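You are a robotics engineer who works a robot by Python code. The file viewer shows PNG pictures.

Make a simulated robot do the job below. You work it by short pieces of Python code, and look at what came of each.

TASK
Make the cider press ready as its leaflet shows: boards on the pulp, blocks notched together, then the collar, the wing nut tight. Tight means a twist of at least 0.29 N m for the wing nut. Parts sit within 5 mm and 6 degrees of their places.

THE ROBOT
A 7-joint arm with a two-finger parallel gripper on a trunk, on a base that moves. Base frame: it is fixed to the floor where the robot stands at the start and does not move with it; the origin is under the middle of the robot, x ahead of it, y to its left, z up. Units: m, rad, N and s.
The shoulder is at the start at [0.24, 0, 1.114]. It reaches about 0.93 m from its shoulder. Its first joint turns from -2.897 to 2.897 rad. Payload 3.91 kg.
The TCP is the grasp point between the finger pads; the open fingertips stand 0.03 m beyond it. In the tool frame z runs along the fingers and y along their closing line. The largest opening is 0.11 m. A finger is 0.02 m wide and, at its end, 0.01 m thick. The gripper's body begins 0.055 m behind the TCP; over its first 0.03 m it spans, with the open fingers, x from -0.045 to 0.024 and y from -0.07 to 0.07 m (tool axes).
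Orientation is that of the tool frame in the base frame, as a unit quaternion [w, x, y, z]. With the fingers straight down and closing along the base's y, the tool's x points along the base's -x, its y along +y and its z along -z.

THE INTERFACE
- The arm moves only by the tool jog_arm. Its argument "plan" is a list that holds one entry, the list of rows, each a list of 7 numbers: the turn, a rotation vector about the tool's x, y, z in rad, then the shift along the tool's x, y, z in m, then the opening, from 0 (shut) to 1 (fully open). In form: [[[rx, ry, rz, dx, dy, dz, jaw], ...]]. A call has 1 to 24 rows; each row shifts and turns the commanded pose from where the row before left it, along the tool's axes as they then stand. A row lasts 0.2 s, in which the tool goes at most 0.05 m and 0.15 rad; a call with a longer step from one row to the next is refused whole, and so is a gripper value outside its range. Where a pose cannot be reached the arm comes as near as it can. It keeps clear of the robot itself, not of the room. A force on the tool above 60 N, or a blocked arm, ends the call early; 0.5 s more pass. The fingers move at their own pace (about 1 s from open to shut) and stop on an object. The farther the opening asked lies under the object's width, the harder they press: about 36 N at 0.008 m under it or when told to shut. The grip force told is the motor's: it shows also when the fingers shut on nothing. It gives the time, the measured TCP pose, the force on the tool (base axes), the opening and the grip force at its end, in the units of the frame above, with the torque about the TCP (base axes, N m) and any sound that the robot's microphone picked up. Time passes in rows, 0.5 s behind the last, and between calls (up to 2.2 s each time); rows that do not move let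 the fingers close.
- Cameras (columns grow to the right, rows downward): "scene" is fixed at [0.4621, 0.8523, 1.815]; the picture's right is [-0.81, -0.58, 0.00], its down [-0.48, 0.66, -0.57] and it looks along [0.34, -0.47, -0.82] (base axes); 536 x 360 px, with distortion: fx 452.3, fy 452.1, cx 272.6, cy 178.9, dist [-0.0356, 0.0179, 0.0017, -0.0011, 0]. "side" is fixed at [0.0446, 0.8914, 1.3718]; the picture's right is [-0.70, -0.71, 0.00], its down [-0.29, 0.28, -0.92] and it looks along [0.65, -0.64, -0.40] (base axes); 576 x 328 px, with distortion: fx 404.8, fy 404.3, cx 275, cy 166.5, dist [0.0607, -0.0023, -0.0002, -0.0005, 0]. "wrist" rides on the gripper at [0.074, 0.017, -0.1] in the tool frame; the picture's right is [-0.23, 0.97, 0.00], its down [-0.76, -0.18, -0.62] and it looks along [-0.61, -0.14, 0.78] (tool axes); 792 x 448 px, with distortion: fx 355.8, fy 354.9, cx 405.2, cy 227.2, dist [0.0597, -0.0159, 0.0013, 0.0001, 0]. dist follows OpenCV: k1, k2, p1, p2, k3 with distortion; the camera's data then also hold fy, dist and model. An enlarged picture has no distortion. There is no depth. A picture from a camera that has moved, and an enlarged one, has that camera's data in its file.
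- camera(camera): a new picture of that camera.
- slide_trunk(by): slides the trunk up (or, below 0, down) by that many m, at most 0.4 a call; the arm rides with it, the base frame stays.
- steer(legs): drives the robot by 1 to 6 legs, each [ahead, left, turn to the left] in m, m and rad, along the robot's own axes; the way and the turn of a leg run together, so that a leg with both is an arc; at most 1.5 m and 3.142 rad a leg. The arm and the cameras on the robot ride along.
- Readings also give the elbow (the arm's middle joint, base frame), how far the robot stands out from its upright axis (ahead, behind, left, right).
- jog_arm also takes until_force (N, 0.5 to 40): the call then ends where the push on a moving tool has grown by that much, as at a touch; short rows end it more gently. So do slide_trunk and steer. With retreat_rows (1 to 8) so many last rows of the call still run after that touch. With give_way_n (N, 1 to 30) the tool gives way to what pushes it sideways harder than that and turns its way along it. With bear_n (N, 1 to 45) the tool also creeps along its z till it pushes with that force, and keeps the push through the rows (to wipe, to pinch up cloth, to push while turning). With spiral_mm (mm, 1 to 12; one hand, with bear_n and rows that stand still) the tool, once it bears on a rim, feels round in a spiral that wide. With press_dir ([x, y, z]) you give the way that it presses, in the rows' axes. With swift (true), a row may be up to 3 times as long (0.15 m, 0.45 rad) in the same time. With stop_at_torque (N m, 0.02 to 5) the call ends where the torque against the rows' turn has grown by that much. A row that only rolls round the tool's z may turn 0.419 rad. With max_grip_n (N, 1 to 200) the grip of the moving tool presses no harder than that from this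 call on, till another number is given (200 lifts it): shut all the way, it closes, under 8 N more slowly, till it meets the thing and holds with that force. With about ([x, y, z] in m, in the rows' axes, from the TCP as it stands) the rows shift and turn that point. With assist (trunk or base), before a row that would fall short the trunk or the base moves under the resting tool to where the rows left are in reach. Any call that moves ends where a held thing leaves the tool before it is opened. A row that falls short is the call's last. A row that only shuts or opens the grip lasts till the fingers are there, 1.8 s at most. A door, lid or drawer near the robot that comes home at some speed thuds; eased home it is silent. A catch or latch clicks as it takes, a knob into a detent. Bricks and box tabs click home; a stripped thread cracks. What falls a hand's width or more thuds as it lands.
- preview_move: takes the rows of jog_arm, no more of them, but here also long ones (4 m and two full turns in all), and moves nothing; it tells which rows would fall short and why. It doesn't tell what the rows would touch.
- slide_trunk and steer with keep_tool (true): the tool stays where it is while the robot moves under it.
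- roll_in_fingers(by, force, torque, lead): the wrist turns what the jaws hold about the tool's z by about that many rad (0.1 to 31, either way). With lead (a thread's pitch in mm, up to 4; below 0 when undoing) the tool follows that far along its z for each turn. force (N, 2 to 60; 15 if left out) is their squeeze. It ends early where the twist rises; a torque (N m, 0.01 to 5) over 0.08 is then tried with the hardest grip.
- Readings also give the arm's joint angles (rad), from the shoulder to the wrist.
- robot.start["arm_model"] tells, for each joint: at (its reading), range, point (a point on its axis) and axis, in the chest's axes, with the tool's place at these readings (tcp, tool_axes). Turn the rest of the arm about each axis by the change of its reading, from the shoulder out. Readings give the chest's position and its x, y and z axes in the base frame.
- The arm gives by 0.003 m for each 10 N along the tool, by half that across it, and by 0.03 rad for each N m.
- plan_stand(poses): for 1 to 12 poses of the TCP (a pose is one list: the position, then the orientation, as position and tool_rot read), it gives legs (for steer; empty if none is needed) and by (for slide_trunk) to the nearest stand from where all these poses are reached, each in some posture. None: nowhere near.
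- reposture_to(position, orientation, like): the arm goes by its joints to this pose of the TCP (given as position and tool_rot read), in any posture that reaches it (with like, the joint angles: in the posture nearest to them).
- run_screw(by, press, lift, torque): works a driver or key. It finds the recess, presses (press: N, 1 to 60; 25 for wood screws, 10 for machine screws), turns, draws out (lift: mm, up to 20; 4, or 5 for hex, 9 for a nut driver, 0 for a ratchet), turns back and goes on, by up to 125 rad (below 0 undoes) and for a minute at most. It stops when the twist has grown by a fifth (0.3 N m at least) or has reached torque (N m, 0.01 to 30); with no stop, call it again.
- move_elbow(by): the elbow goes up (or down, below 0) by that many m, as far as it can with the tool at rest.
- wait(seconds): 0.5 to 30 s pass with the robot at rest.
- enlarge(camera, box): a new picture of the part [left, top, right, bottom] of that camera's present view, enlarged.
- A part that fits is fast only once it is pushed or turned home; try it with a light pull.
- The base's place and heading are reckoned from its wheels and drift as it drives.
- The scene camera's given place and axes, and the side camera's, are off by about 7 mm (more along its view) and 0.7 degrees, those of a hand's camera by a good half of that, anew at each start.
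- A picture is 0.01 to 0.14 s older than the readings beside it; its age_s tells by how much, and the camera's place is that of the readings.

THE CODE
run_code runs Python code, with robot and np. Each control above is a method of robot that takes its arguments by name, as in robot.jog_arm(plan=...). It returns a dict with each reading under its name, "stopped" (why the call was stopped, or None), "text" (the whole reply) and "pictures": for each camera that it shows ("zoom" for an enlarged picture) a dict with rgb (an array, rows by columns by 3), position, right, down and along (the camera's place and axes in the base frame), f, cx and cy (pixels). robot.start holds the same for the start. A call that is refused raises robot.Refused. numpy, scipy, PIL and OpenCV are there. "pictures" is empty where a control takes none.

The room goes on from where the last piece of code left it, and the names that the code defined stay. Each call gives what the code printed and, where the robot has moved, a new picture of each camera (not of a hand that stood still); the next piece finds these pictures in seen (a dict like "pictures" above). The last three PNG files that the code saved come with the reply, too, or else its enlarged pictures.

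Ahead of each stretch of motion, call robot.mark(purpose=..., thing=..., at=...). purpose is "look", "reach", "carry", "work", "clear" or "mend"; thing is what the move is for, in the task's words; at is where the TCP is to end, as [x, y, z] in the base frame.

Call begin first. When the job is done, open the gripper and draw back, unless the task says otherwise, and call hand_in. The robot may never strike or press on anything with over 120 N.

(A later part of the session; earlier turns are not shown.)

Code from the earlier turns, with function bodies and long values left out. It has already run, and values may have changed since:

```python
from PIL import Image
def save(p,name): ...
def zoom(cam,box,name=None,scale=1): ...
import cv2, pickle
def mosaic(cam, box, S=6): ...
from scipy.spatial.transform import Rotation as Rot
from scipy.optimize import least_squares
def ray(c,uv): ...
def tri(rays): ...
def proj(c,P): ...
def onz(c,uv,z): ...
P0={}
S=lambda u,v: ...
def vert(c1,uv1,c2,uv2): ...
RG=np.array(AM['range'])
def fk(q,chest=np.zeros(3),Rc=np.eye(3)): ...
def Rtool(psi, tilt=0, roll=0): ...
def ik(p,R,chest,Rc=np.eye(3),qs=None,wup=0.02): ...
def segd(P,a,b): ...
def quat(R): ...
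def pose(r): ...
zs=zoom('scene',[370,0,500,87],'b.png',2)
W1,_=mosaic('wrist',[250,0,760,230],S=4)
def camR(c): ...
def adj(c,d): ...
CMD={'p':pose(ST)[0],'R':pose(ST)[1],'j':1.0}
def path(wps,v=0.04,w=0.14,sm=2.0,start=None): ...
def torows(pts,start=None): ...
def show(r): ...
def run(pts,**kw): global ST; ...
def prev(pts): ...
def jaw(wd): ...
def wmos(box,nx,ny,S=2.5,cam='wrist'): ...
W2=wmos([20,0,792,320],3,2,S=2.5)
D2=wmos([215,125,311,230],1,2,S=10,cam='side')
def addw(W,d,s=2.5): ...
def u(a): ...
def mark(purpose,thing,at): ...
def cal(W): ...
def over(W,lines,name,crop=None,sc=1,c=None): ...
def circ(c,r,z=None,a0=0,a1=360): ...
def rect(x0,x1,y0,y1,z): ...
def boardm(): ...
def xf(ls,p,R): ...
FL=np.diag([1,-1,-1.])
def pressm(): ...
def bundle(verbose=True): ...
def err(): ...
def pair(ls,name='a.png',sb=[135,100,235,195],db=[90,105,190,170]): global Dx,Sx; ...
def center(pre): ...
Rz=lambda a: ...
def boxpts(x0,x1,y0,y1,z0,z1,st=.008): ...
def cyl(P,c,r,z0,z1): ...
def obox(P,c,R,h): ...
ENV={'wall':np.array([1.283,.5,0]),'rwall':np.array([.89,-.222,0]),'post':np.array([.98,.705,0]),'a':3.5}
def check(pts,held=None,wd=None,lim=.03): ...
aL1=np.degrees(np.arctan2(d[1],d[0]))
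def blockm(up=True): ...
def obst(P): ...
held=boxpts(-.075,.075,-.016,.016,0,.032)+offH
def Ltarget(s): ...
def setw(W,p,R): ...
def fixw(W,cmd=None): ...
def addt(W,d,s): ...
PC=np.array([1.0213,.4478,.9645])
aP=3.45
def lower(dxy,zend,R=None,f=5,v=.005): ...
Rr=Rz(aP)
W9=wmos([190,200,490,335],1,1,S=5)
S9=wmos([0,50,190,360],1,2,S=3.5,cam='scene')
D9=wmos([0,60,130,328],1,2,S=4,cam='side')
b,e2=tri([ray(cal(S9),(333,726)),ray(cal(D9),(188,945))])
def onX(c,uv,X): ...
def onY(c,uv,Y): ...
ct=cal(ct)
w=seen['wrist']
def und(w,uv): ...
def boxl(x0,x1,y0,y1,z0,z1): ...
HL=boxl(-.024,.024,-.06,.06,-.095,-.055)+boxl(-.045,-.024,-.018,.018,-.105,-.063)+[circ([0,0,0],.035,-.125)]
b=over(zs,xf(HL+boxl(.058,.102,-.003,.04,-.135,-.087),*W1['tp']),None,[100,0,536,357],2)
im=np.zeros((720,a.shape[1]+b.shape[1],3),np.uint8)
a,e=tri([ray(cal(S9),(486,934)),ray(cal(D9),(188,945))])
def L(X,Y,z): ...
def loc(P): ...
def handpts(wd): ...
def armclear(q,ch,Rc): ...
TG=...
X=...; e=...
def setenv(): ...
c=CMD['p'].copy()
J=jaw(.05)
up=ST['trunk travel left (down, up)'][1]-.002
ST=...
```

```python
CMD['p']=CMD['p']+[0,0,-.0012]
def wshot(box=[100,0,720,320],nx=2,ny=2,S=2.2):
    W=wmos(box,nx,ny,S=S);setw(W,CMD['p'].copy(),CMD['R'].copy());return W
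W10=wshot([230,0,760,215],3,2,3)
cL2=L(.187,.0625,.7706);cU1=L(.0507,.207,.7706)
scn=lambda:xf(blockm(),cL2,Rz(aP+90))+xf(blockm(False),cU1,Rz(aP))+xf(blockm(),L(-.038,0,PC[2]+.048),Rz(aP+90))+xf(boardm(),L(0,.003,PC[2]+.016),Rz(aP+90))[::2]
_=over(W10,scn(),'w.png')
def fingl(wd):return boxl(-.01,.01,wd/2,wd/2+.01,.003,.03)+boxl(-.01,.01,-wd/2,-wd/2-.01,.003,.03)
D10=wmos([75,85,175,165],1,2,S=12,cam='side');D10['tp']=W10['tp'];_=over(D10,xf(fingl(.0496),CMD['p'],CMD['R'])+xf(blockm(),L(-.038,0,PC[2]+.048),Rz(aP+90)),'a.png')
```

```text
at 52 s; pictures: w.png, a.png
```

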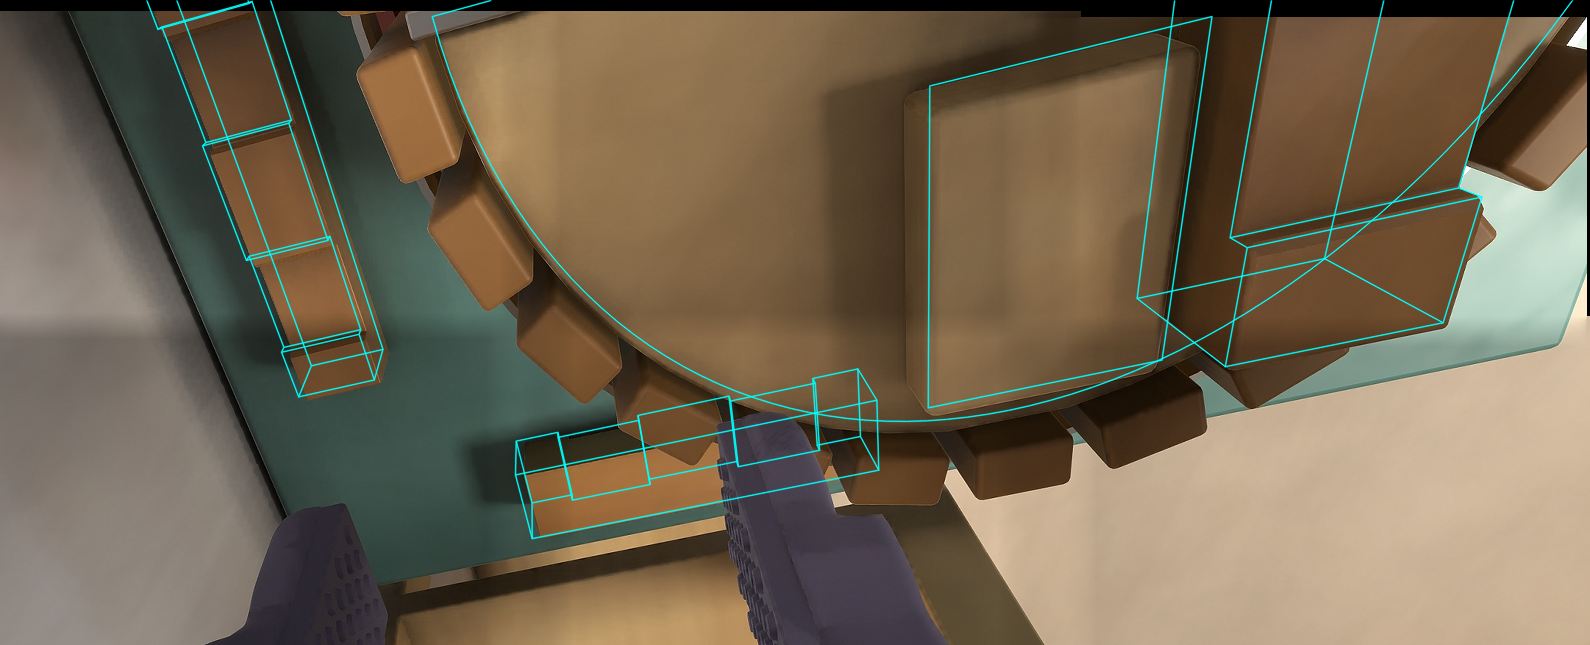

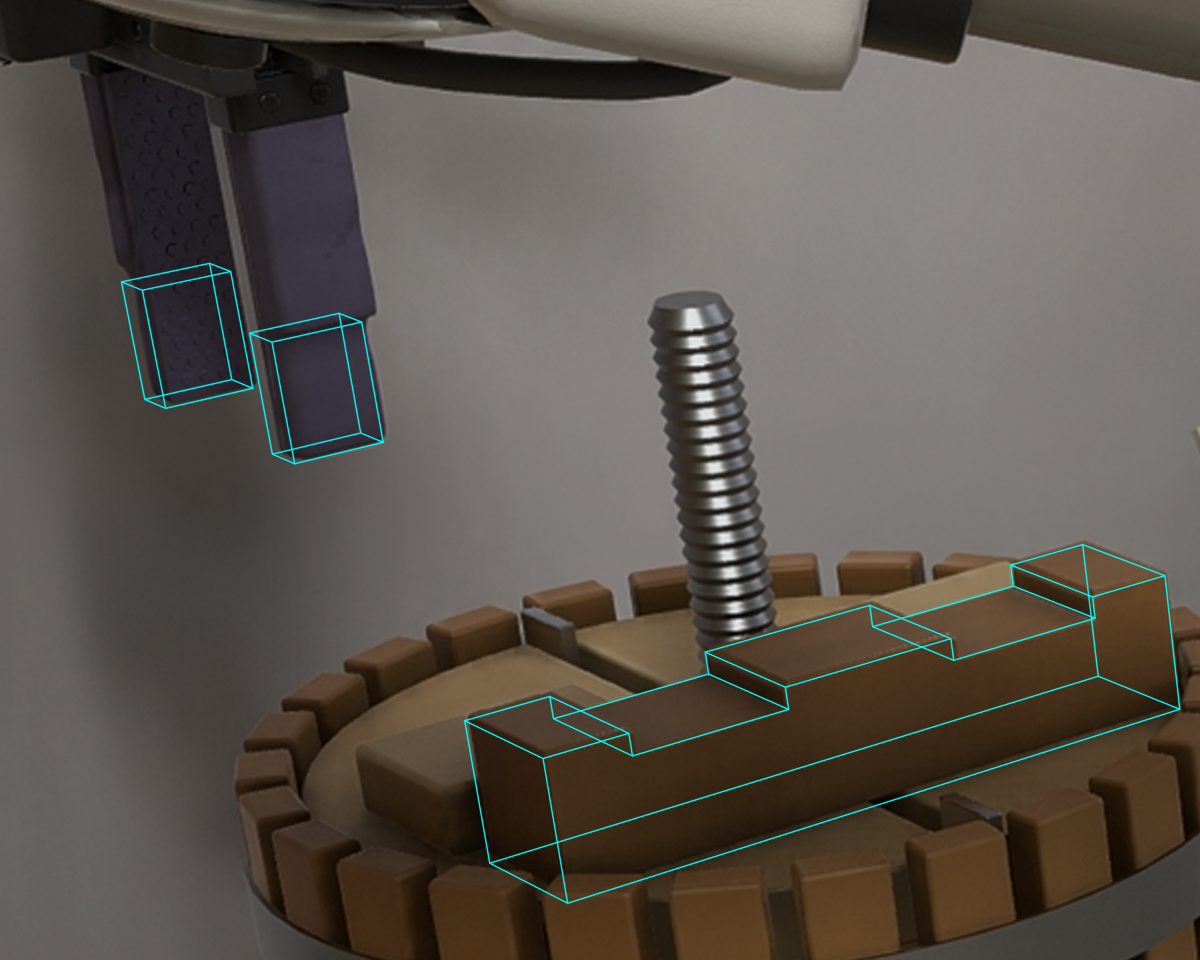

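```python
CMD['p']=CMD['p']+[0,-.0006,0]
def chest(r=None):
    r=ST if r is None else r;return np.array(r['chest position']),np.array(r['chest axes']).T
def jac(q,ch,Rc):
    t,R,_=fk(q,ch,Rc);J=np.zeros((6,7))
    for i in range(7):
        d=q.copy();d[i]+=1e-5;t2,R2,_=fk(d,ch,Rc);J[:,i]=np.r_[t2-t,Rot.from_matrix(R2@R.T).as_rotvec()]/1e-5
    return t,R,J
def simq(pts,q=None,ch=None):
    q=np.array(ST['joint angles'] if q is None else q,float);c,Rc=chest();c=c if ch is None else ch;out=[]
    for p,R,_ in pts:
        for it in range(6):
            t,Rq,J=jac(q,c,Rc);e=np.r_[p-t,Rot.from_matrix(R@Rq.T).as_rotvec()]*(.5 if it<3 else 1);dq=np.linalg.pinv(J)@e
            m=(q+dq>RG[:,1])|(q+dq<RG[:,0])
            if m.any():J[:,m]=0;dq=np.linalg.pinv(J)@e
            q=q+dq
        out.append(q.copy())
    return out
def armcheck(pts,q=None):
    qs=simq(pts,q);best={}
    for i,q in enumerate(qs):
        cl,el=armclear(q,*chest())
        for n,v in cl.items():
            if v<best.get(n,(9,))[0]:best[n]=(v,i)
    print('arm',best,'q end',qs[-1].round(2),'elbow',el);return min([v[0] for v in best.values()]+[.07])
g1=np.array([.7545,.6055,.7872])
pp=path([([.76,.6055,.86],None),([.82,.56,1.06],Rtool(-75)),([.9,.52,1.078],Rtool(aP-90)),([.9804,.5032,1.053],None)],start=(g1,Rtool(aL1),0))
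print(simq(pp,[-1.766,1.637,1.95,2.065,1.698,1.204,-0.236],np.array([.379,.2938,1.116]))[-1])
pp=path([(L(.18,.12,1.06),Rtool(aP-90)),(L(.184,.12,.788),None)])
armcheck(pp)
for z in(1.31,1.35):
    def f(q):
        t,Rq,pts_=fk(q,*chest());return np.r_[(t-CMD['p'])*10,Rot.from_matrix(Rq@CMD['R'].T).as_rotvec()*3,pts_[3][2]-z]
    q=least_squares(f,ST['joint angles']).x;print(q);armcheck(pp,q)
```

```text
[-1.1444  1.8702  1.5049  1.5683  1.2706  1.6349  1.1244]
arm {'post': (0.055, 5), 'wall': (0.022, 10), 'basket': (0.016, 11)} q end [-0.84  1.4   1.81  0.93  1.57  1.28  1.46] elbow [-0.16  0.12  1.1 ]
[-1.1461  1.9942  1.6805  1.5935  1.147   1.4619  1.1632]
arm {'wall': (0.022, 10), 'post': (0.06, 6), 'basket': (0.024, 11)} q end [-0.81  1.48  1.97  0.93  1.4   1.2   1.47] elbow [-0.16  0.12  1.12]
[-1.1162  2.1338  1.8338  1.5935  0.996   1.3372  1.2322]
arm {'wall': (0.022, 10), 'post': (0.069, 6), 'basket': (0.027, 11)} q end [-0.78  1.55  2.12  0.93  1.24  1.12  1.49] elbow [-0.15  0.11  1.14]
at 52 s; pictures: none, as the robot has not moved
```

```python
ST=robot.move_elbow(by=.08);show(ST)
pts=path([(L(.175,.118,1.06),Rtool(aP-90)),(L(.181,.1205,.95),None,None,.035),(L(.183,.1205,.845),None,None,.03)])
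if check(pts)>.005 and armcheck(pts)>.015 and prev(pts):
    run(pts)
    W11=wshot([130,0,620,260],2,1,2.5);_=over(W11,scn()+[np.array([L(.253,-.1,.739),L(.253,.25,.739)])],'w.png')
```

```text
t 52.9 p [1.1057 0.5099 1.0799] err mm [ 0.8 -0.3 -0.4] deg [ 0.17 -0.32 -0.21] F [1.0, 0.0, 0.9] T [-0.01, -0.01, -0.01] w 0.0496 0.1 
  q [-1.129, 2.107, 1.796, 1.597, 1.031, 1.36, 1.216] elb [0.7561, 0.5851, 1.3428] chest [0.5035, 0.3002, 1.1648] stop: None {}
clear {('body', 'wall'): (0.014, 11)}
arm {'wall': (0.023, 10), 'post': (0.067, 6), 'basket': (0.062, 11)} q end [-0.83  1.63  2.06  1.02  1.24  1.2   1.45] elbow [-0.16  0.13  1.17]
12 rows: every row is in reach
t 55.8 p [1.1976 0.5773 0.8469] err mm [ 0.9 -1.8  1.9] deg [ 0.01 -0.32  0.04] F [0.4, 0.4, -0.1] T [0.01, 0.0, 0.02] w 0.0496 0.1 
  q [-0.869, 1.553, 1.892, 1.033, 1.417, 1.281, 1.422] elb [0.8477, 0.5729, 1.1462] chest [0.5036, 0.3005, 1.165] stop: None {"joints allow a turn about the tool's z of": [1.571, -4.538]}
at 56 s; pictures: scene, wrist, side, w.png
```

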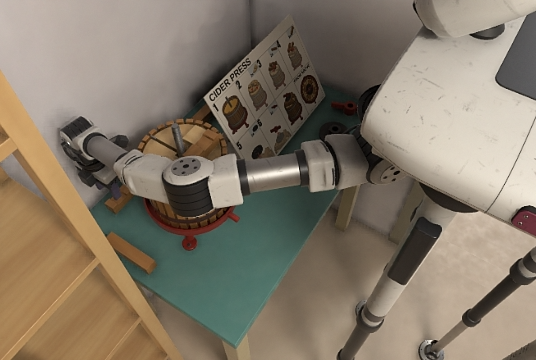

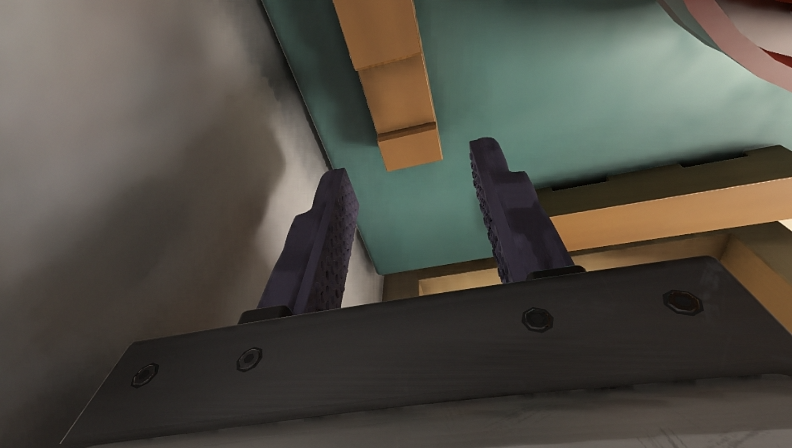

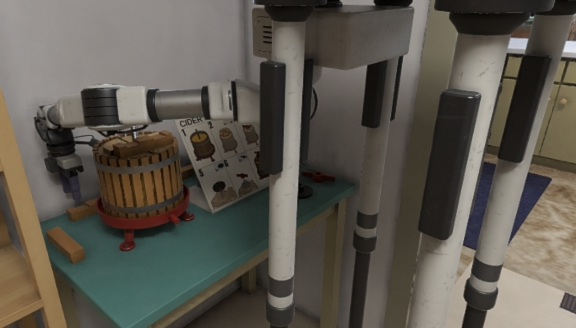

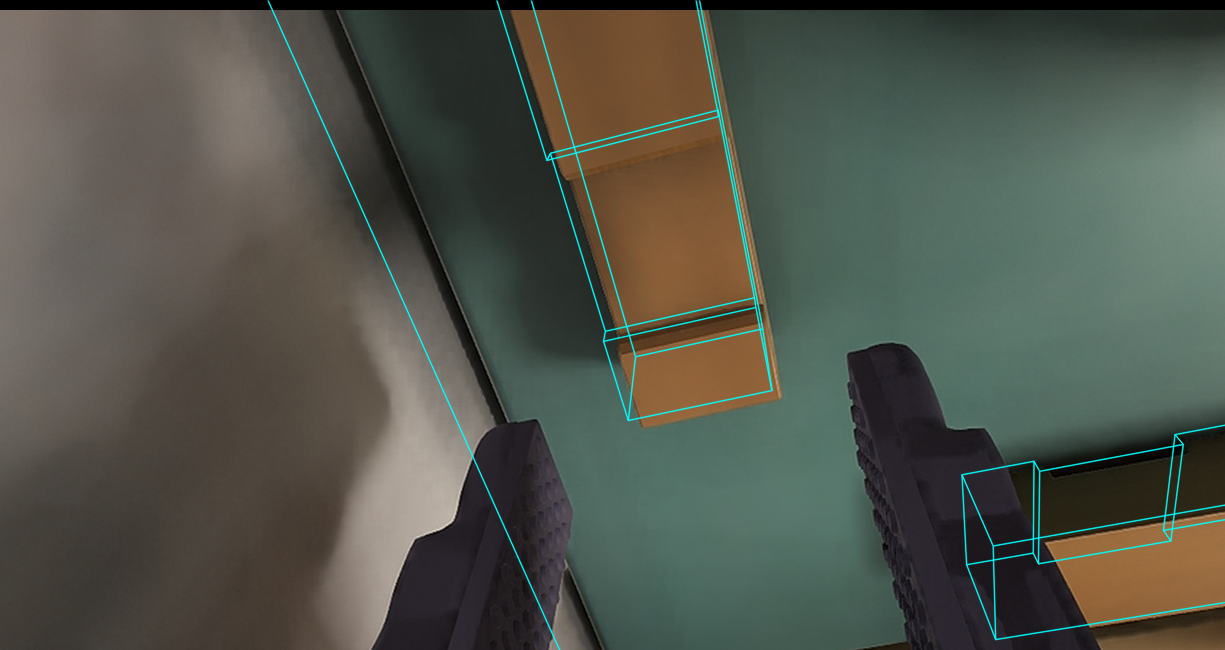

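```python
def pnp(W,obs,yaw=True,sz=.001):
    p0,R0_=W['tp'];Pw=np.array([o[0] for o in obs]);uv=np.array([o[1] for o in obs],float);V={k:W[k] for k in('f','cx','cy','cam')}
    def f(x):
        setw(V,p0+x[:3],Rot.from_rotvec(x[3:]).as_matrix()@R0_)
        return np.r_[((proj(cal(V),Pw)-uv)/2.5).ravel(),x/np.array([.005,.005,sz,.002,.002,.02 if yaw else .003])]
    s=least_squares(f,np.zeros(6),x_scale=.001);print('tool off (press axes) mm',(s.x[:3]@Rz(aP)*1e3).round(1),'deg',np.degrees(s.x[3:]).round(2),'res',(s.fun[:-6]*2.5).round(0));return s.x
def B(c,a,x,y,z=0):return c+Rz(a)@np.array([x,y,z])
x=pnp(W11,[(B(cL2,aP+90,.0745,-.0155),(643,427)),(B(cL2,aP+90,.0745,.0155),(781,398)),(B(cL2,aP+90,.0195,-.0155),(566,179)),(B(cL2,aP+90,.0565,-.0155),(620,355)),(B(cL2,aP+90,.0565,.0155),(767,322))])
g=L(.187,.1205,.7872)-np.r_[x[:2],.001]-u(aP)*.001
pts=path([(g,None)],v=.02);armcheck(pts);check(pts)
Dx=wmos([25,75,195,230],1,2,S=6.5,cam='side');save(Dx,'a.png')
```

```text
tool off (press axes) mm [ 2.  -3.8  0.9] deg [ 0.01  0.   -0.51] res [ 1.  2.  0.  1. -2. -4.  1.  1. -1.  1.]
arm {'basket': (0.024, 4), 'wall': (0.022, 2), 'post': (0.064, 0)} q end [-0.82  1.45  1.92  0.91  1.44  1.22  1.48] elbow [-0.16  0.12  1.11]
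clear {('body', 'wall'): (0.013, 4), ('fing', 'wall'): (0.0291, 4)}
at 56 s; pictures: a.png
```

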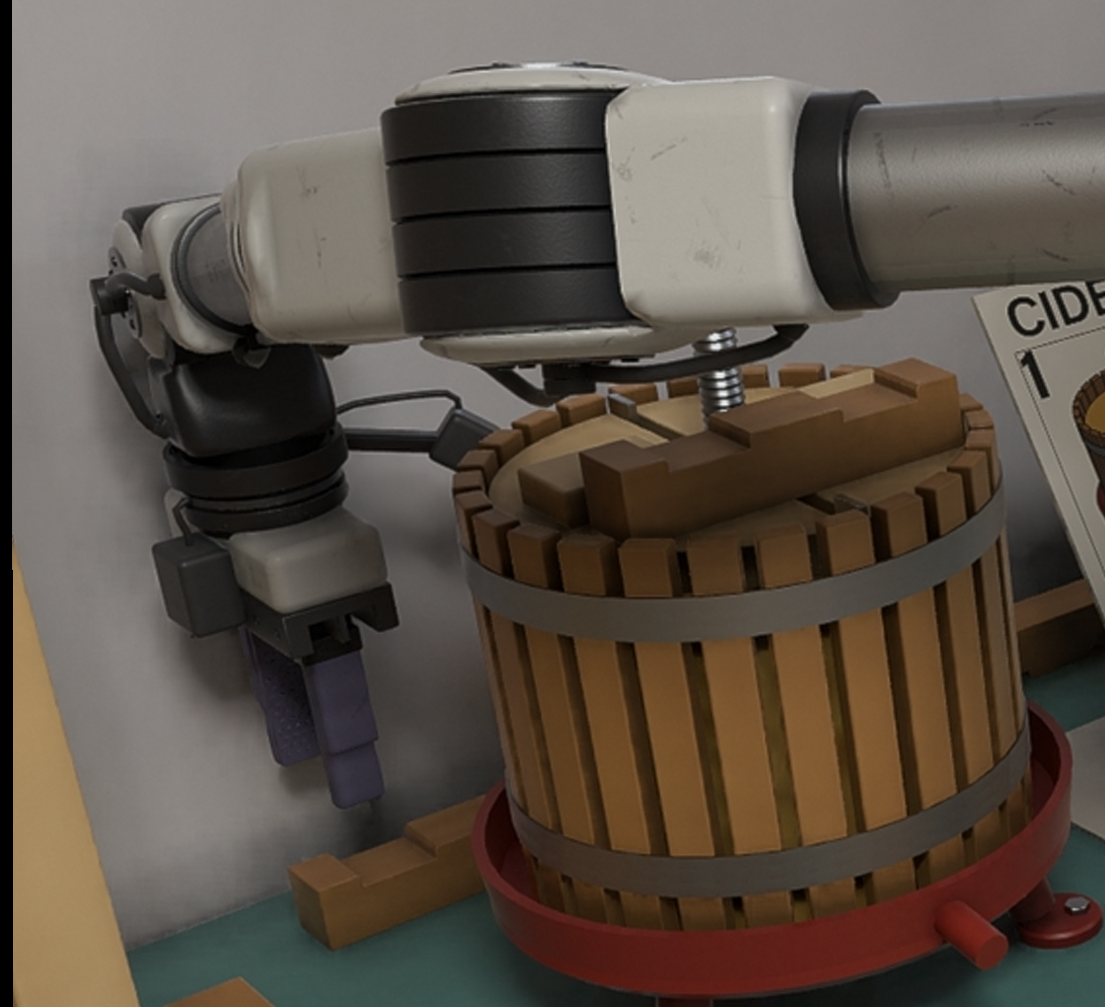

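```python
PLACED=[(-.038,0,.032,90)]
_ob2=obst
def obst(P):
    o=_ob2(P);o['placed']=np.min([obox(P,L(X,Y,PC[2]+z),Rz(aP+a),np.array([.075,.016,.016])) for X,Y,z,a in PLACED],0);return o
armcheck(pts)
def withelbow(dz):
    z=ST['elbow'][2]+dz
    def f(q):
        t,Rq,pts_=fk(q,*chest());return np.r_[(t-CMD['p'])*10,Rot.from_matrix(Rq@CMD['R'].T).as_rotvec()*3,pts_[3][2]-z]
    return least_squares(f,ST['joint angles']).x
for dz in(-.01,.03,.05):q=withelbow(dz);print(q);armcheck(pts,q)
```

```text
arm {'basket': (0.024, 4), 'wall': (0.022, 2), 'post': (0.064, 0), 'placed': (0.029, 4)} q end [-0.82  1.45  1.92  0.91  1.44  1.22  1.48] elbow [-0.16  0.12  1.11]
[-0.8726  1.5161  1.832   1.0188  1.479   1.32    1.426 ]
arm {'basket': (0.019, 4), 'wall': (0.022, 2), 'post': (0.063, 0), 'placed': (0.026, 4)} q end [-0.83  1.42  1.86  0.91  1.51  1.25  1.48] elbow [-0.16  0.12  1.1 ]
[-0.8168  1.651   2.0952  1.0189  1.2056  1.1779  1.4608]
arm {'basket': (0.028, 4), 'wall': (0.022, 2), 'placed': (0.038, 4)} q end [-0.78  1.54  2.12  0.91  1.23  1.12  1.5 ] elbow [-0.15  0.11  1.14]
[-0.77    1.7188  2.2478  1.0189  1.042   1.1038  1.4998]
arm {'basket': (0.03, 4), 'wall': (0.022, 2), 'placed': (0.045, 4), 'screw': (0.067, 3)} q end [-0.73  1.6   2.28  0.91  1.06  1.06  1.54] elbow [-0.14  0.1   1.15]
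at 56 s; pictures: none, as the robot has not moved
```

```python
g=L(.1852,.1205+.003,.7865);Rg=Rtool(aP-90+.3)
pts=path([(g,Rg)],v=.02);pts+=[(g,Rg,pts[-1][2]),(g,Rg,0.)]
run(pts)
```

```text
t 57.8 p [1.1994 0.5827 0.789 ] err mm [0.7 0.5 2.5] deg [-0.07 -0.41 -0.1 ] F [0.4, 0.8, 1.8] T [-0.05, 0.04, 0.03] w 0.0315 35.9 
  q [-0.822, 1.456, 1.922, 0.916, 1.445, 1.218, 1.473] elb [0.8586, 0.5604, 1.1133] chest [0.5036, 0.3005, 1.165] stop: None {'mean force': [0.16, 0.27, 0.36], "joints allow a turn about the tool's z of": [1.396, -4.538]}
at 58 s; pictures: scene, wrist, side
```

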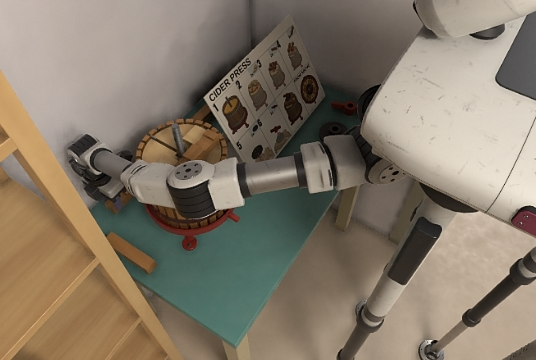

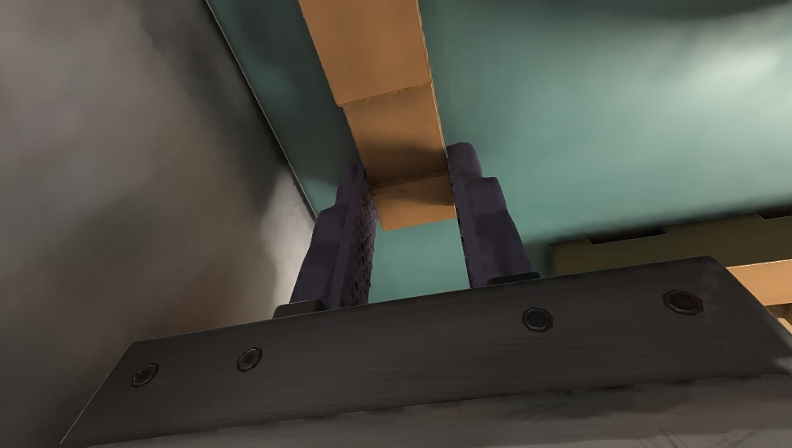

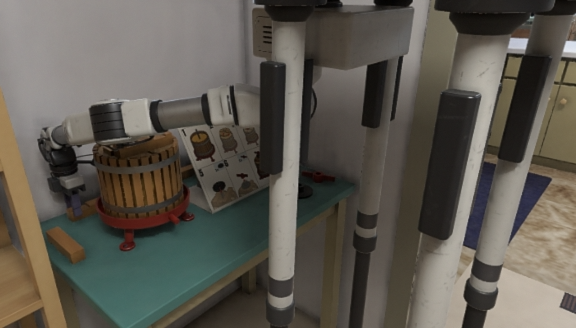

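```python
offH=np.array([.058,0,.0174]);tgt=Ltarget(1);h=tgt+[0,0,.023]
pts=path([(L(.18,.122,.85),None),(L(.172,.1,1.065),Rtool(aP-90+.3)),(L(.09,.065,1.075),None),(h+[.012,0,.014],None),(h,None,None,.015)],sm=2)
if check(pts,held,.032)>.005 and armcheck(pts)>.015 and prev(pts):
    mark('carry','second lower block',tgt);run(pts)
    p,R=CMD['p'],CMD['R'];ls=xf(blockm(),p+R@offH,R@FL);pair(ls,sb=[125,95,230,195])
    W12=wshot([230,0,792,290],2,2,2.5);_=over(W12,ls+[circ(PC,.0068,1.0816)]+scn()[28:],'w.png')
```

```text
clear {('body', 'wall'): (0.0119, 0), ('cam', 'basket'): (0.0294, 3), ('held', 'basket'): (0.0174, 13), ('held', 'screw'): (0.0133, 13)}
arm {'basket': (0.029, 0), 'wall': (0.022, 0), 'placed': (0.034, 0), 'post': (0.058, 3)} q end [-1.28  1.94  1.63  1.8   1.22  1.44  1.08] elbow [-0.29  0.2   1.29]
14 rows: every row is in reach
t 61.1 p [1.0574 0.5079 1.0536] err mm [ 1.7 -0.1  0.7] deg [ 0.17 -0.32 -0.1 ] F [0.5, 0.9, 0.2] T [0.04, 0.04, -0.05] w 0.0315 36.4 
  q [-1.288, 1.894, 1.587, 1.803, 1.264, 1.48, 1.068] elb [0.7152, 0.6308, 1.2805] chest [0.5057, 0.3003, 1.1658] stop: None {"joints allow a turn about the tool's z of": [1.92, -1.745]}
at 61 s; pictures: scene, wrist, side, a.png, w.png
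```

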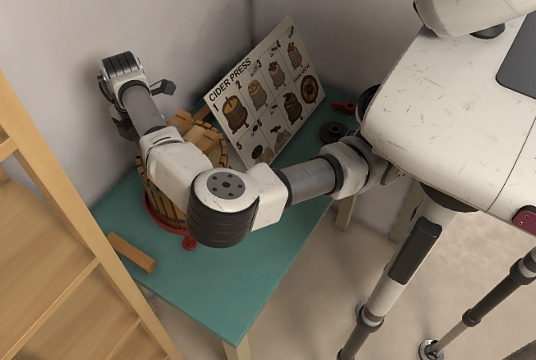

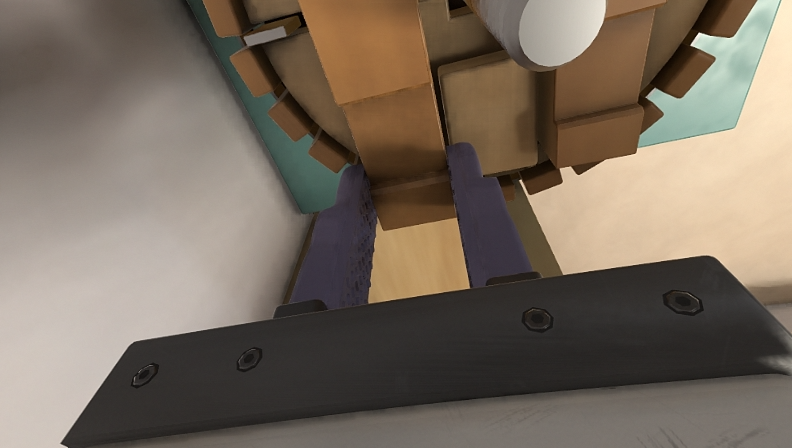

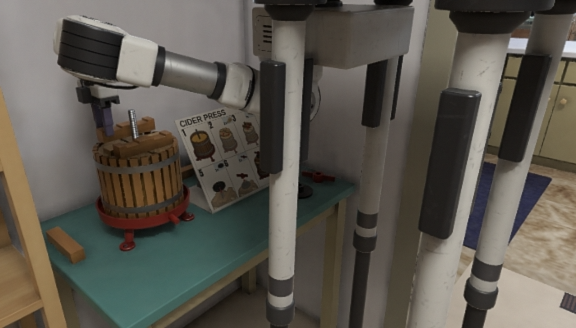

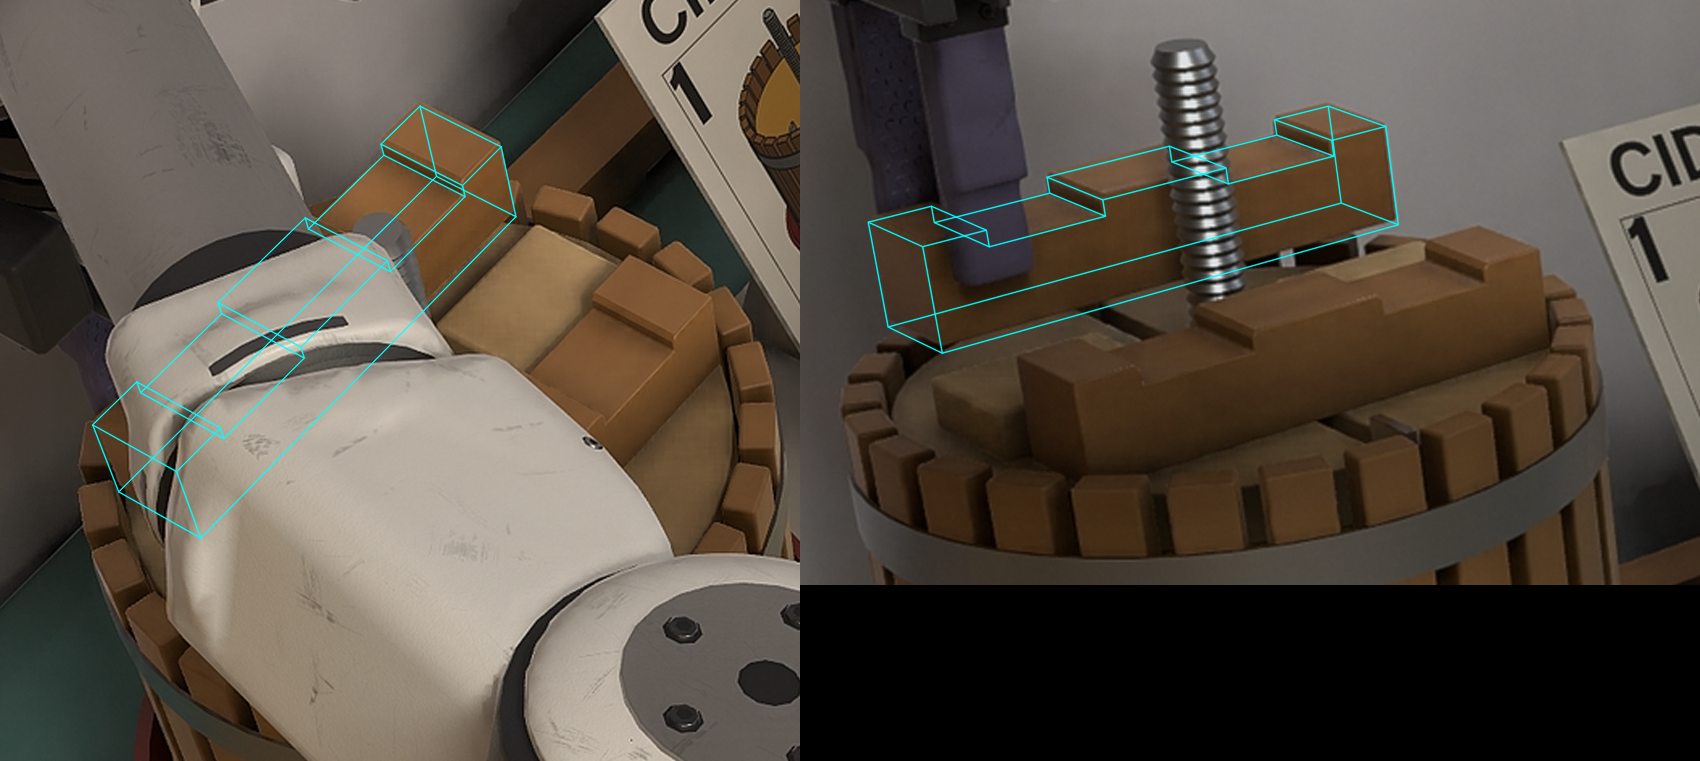

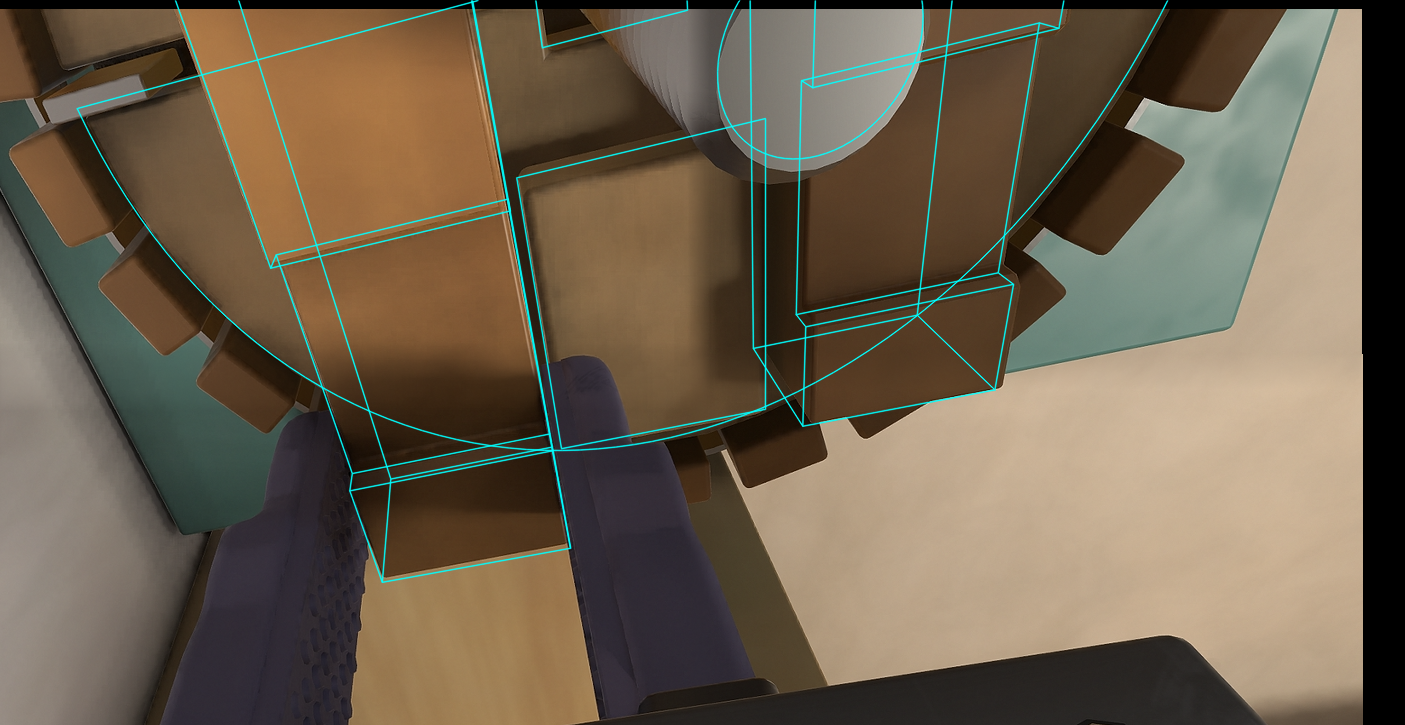

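```python
lower([-.0005,.0002],tgt[2]-.005);print(tgt)
nomL=lambda:xf(blockm(),L(.038,0,PC[2]+.048),Rz(aP+90))+xf(blockm(),L(-.038,0,PC[2]+.048),Rz(aP+90))
pair(nomL(),sb=[125,95,230,195])
```

```text
t 63.0 p [1.0564 0.5099 1.0308] err mm [1.2 1.7 5.9] deg [ 0.17 -0.32 -0.19] F [0.5, -0.2, -0.1] T [0.03, -0.01, -0.03] w 0.0315 36.0 
  q [-1.286, 1.866, 1.621, 1.817, 1.299, 1.449, 1.058] elb [0.716, 0.6357, 1.2705] chest [0.5055, 0.3003, 1.1658] stop: stopped in row 7: the force on the tool changed by as much as was asked; the commanded pose now lies on the row's line, as far along as the tool got {"joints allow a turn about the tool's z of": [1.92, -2.269], 'stopped in row 7': "the force on the tool changed by as much as was asked; the commanded pose now lies on the row's line, as far along as the tool got"}
[1.0557 0.508  1.0299]
at 63 s; pictures: scene, wrist, side, a.png
```

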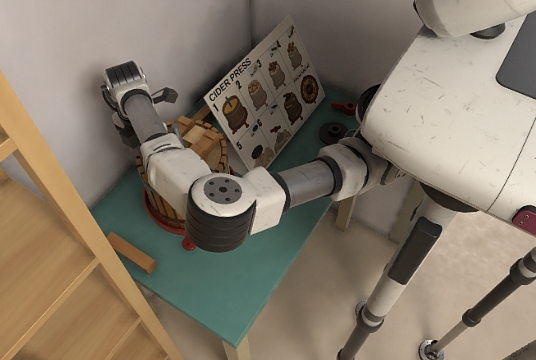

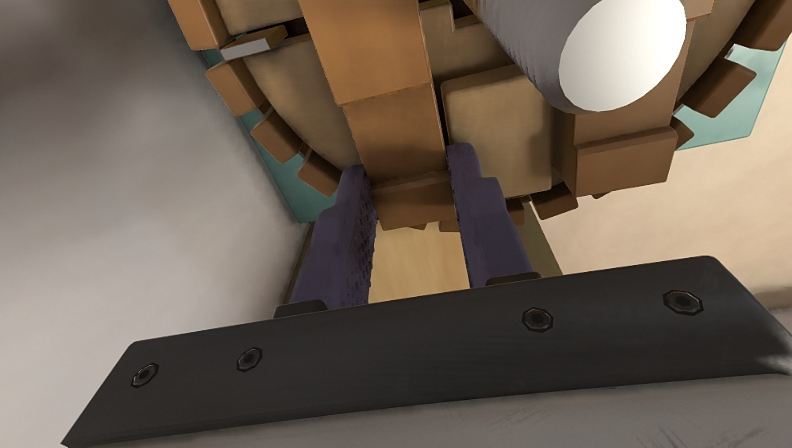

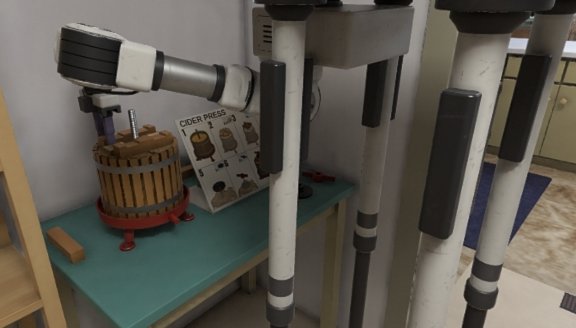

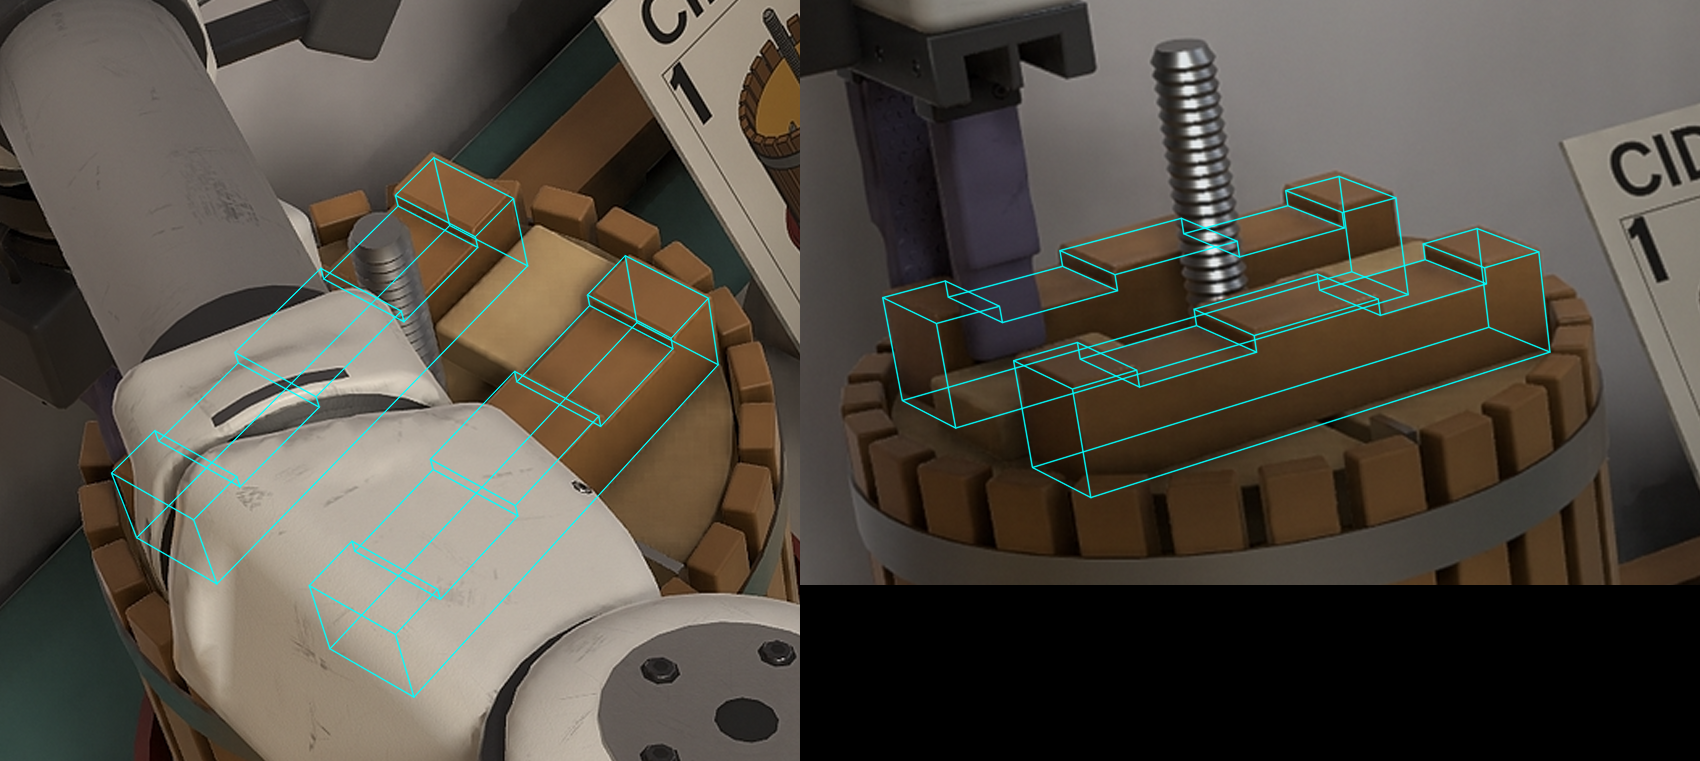

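```python
PLACED.append((.038,0,.032,90))
c=CMD['p'].copy();J=jaw(.05)
mark('clear','second lower block',c+[0,0,.05])
run([(c,CMD['R'],J)])
pts=path([(c+[0,.003,.05],None,J,.03),(L(.02,.17,1.075),Rtool(aP-10)),(L(.0107,.203,1.0),Rtool(aP)),(L(.0107,.206,.85),None,None,.035)],sm=2)
check(pts[2:]);armcheck(pts);prev(pts)
armcheck(pts+[(L(.0107,.207,.785),Rtool(aP),J)])
for dz in(.03,.06):armcheck(pts+[(L(.0107,.207,.785),Rtool(aP),J)],withelbow(dz))
```

```text
t 63.9 p [1.0564 0.51   1.0308] err mm [1.2 1.8 0.5] deg [ 0.17 -0.32 -0.1 ] F [0.4, -0.5, 0.7] T [0.02, 0.01, 0.0] w 0.0494 0.1 
  q [-1.286, 1.866, 1.621, 1.817, 1.299, 1.449, 1.058] elb [0.716, 0.6357, 1.2705] chest [0.5056, 0.3003, 1.1658] stop: None {'mean force': [0.07, 0.03, 0.08], "joints allow a turn about the tool's z of": [1.92, -2.269]}
clear {('fing', 'basket'): (0.0285, 0), ('fing', 'placed'): (0.0085, 0), ('body', 'post'): (0.015, 17)}
arm {'post': (0.013, 19)} q end [-1.36  1.73  2.02  1.6   1.41  1.12 -0.17] elbow [-0.32  0.23  1.21]
20 rows: every row is in reach
arm {'post': (0.013, 19), 'basket': (0.05, 20)} q end [-1.32  1.63  2.1   1.52  1.48  1.05 -0.17] elbow [-0.3   0.22  1.17]
arm {'post': (0.015, 20), 'basket': (0.05, 20)} q end [-1.26  1.72  2.23  1.52  1.35  0.93 -0.15] elbow [-0.29  0.22  1.2 ]
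arm {'post': (0.015, 20), 'basket': (0.05, 20)} q end [-1.24  1.74  2.26  1.52  1.31  0.9  -0.14] elbow [-0.28  0.21  1.21]
at 64 s; pictures: scene, wrist, side
```

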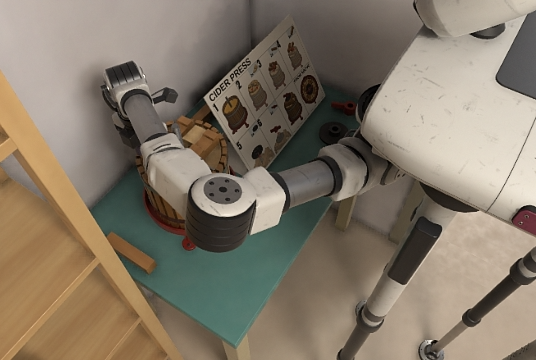

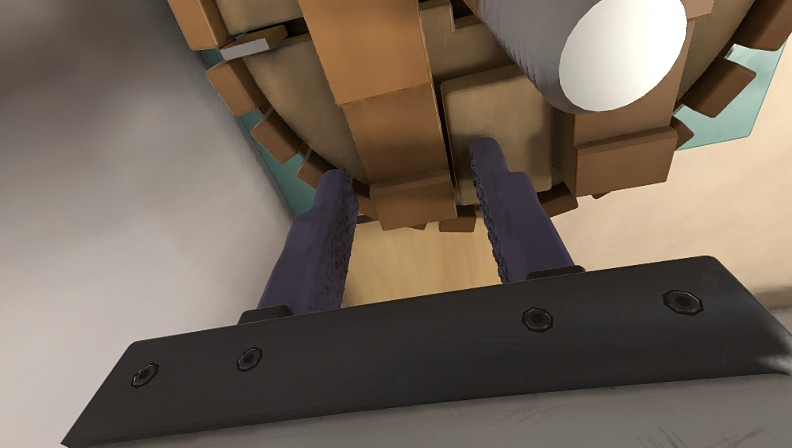

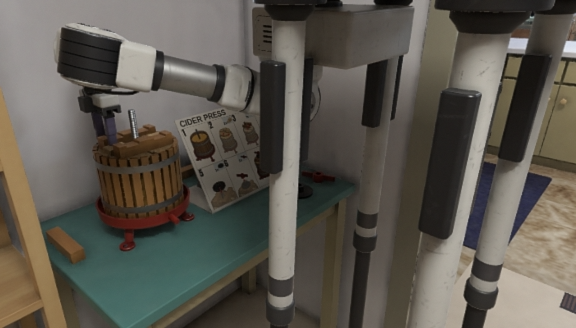

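```python
print(loc(np.r_[vert(cal(W10),(945,487),cal(S9),(312,565)),0]),loc(np.r_[vert(cal(W10),(1043,643),cal(D9),(178,642)),0]))
for uv in[(400,598),(715,535)]:print(onY(cal(W10),uv,.28))
```

```text
[-0.0723  0.2795  0.    ] [-0.0722  0.2797  0.    ]
[0.2103 0.28   0.7079]
[0.0425 0.28   0.7058]
at 64 s; pictures: none, as the robot has not moved
```

```python
def setenv():ENV.update(wall=L(.253,0,0),rwall=L(0,-.65,0),post=L(-.073,.279,0),a=aP)
setenv()
mark('reach','first upper block',L(.0107,.207,.785))
pts=path([(c+[0,.003,.05],None,J,.03),(L(.018,.165,1.075),Rtool(aP-10)),(L(.0107,.195,1.0),Rtool(aP)),(L(.0107,.204,.845),None,None,.035)],sm=2)
if check(pts[3:])>.008 and armcheck(pts)>.012:
    run(pts)
    W13=wshot([130,0,620,260],2,1,2.5);_=over(W13,xf(blockm(False),cU1,Rz(aP))+[np.array([L(-.072,.2795,.6),L(-.072,.2795,.9)])],'w.png')
    pair(nomL(),sb=[125,95,230,195])
```

```text
clear {('fing', 'basket'): (0.0296, 0), ('fing', 'placed'): (0.0082, 0), ('body', 'post'): (0.019, 17)}
arm {'post': (0.017, 19), 'basket': (0.066, 20)} q end [-1.36  1.72  2.03  1.6   1.41  1.11 -0.18] elbow [-0.32  0.23  1.21]
t 68.4 p [1.0208 0.6515 0.8446] err mm [ 1.1 -0.6 -0.4] deg [-0.1  -0.46 -0.24] F [-0.1, -0.1, 0.4] T [0.02, 0.0, 0.01] w 0.0494 0.0 
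  q [-1.401, 1.613, 1.911, 1.599, 1.536, 1.222, -0.185] elb [0.6788, 0.6583, 1.1669] chest [0.5056, 0.3003, 1.1656] stop: None {"joints allow a turn about the tool's z of": [3.142, -2.793]}
at 68 s; pictures: scene, wrist, side, w.png, a.png
```

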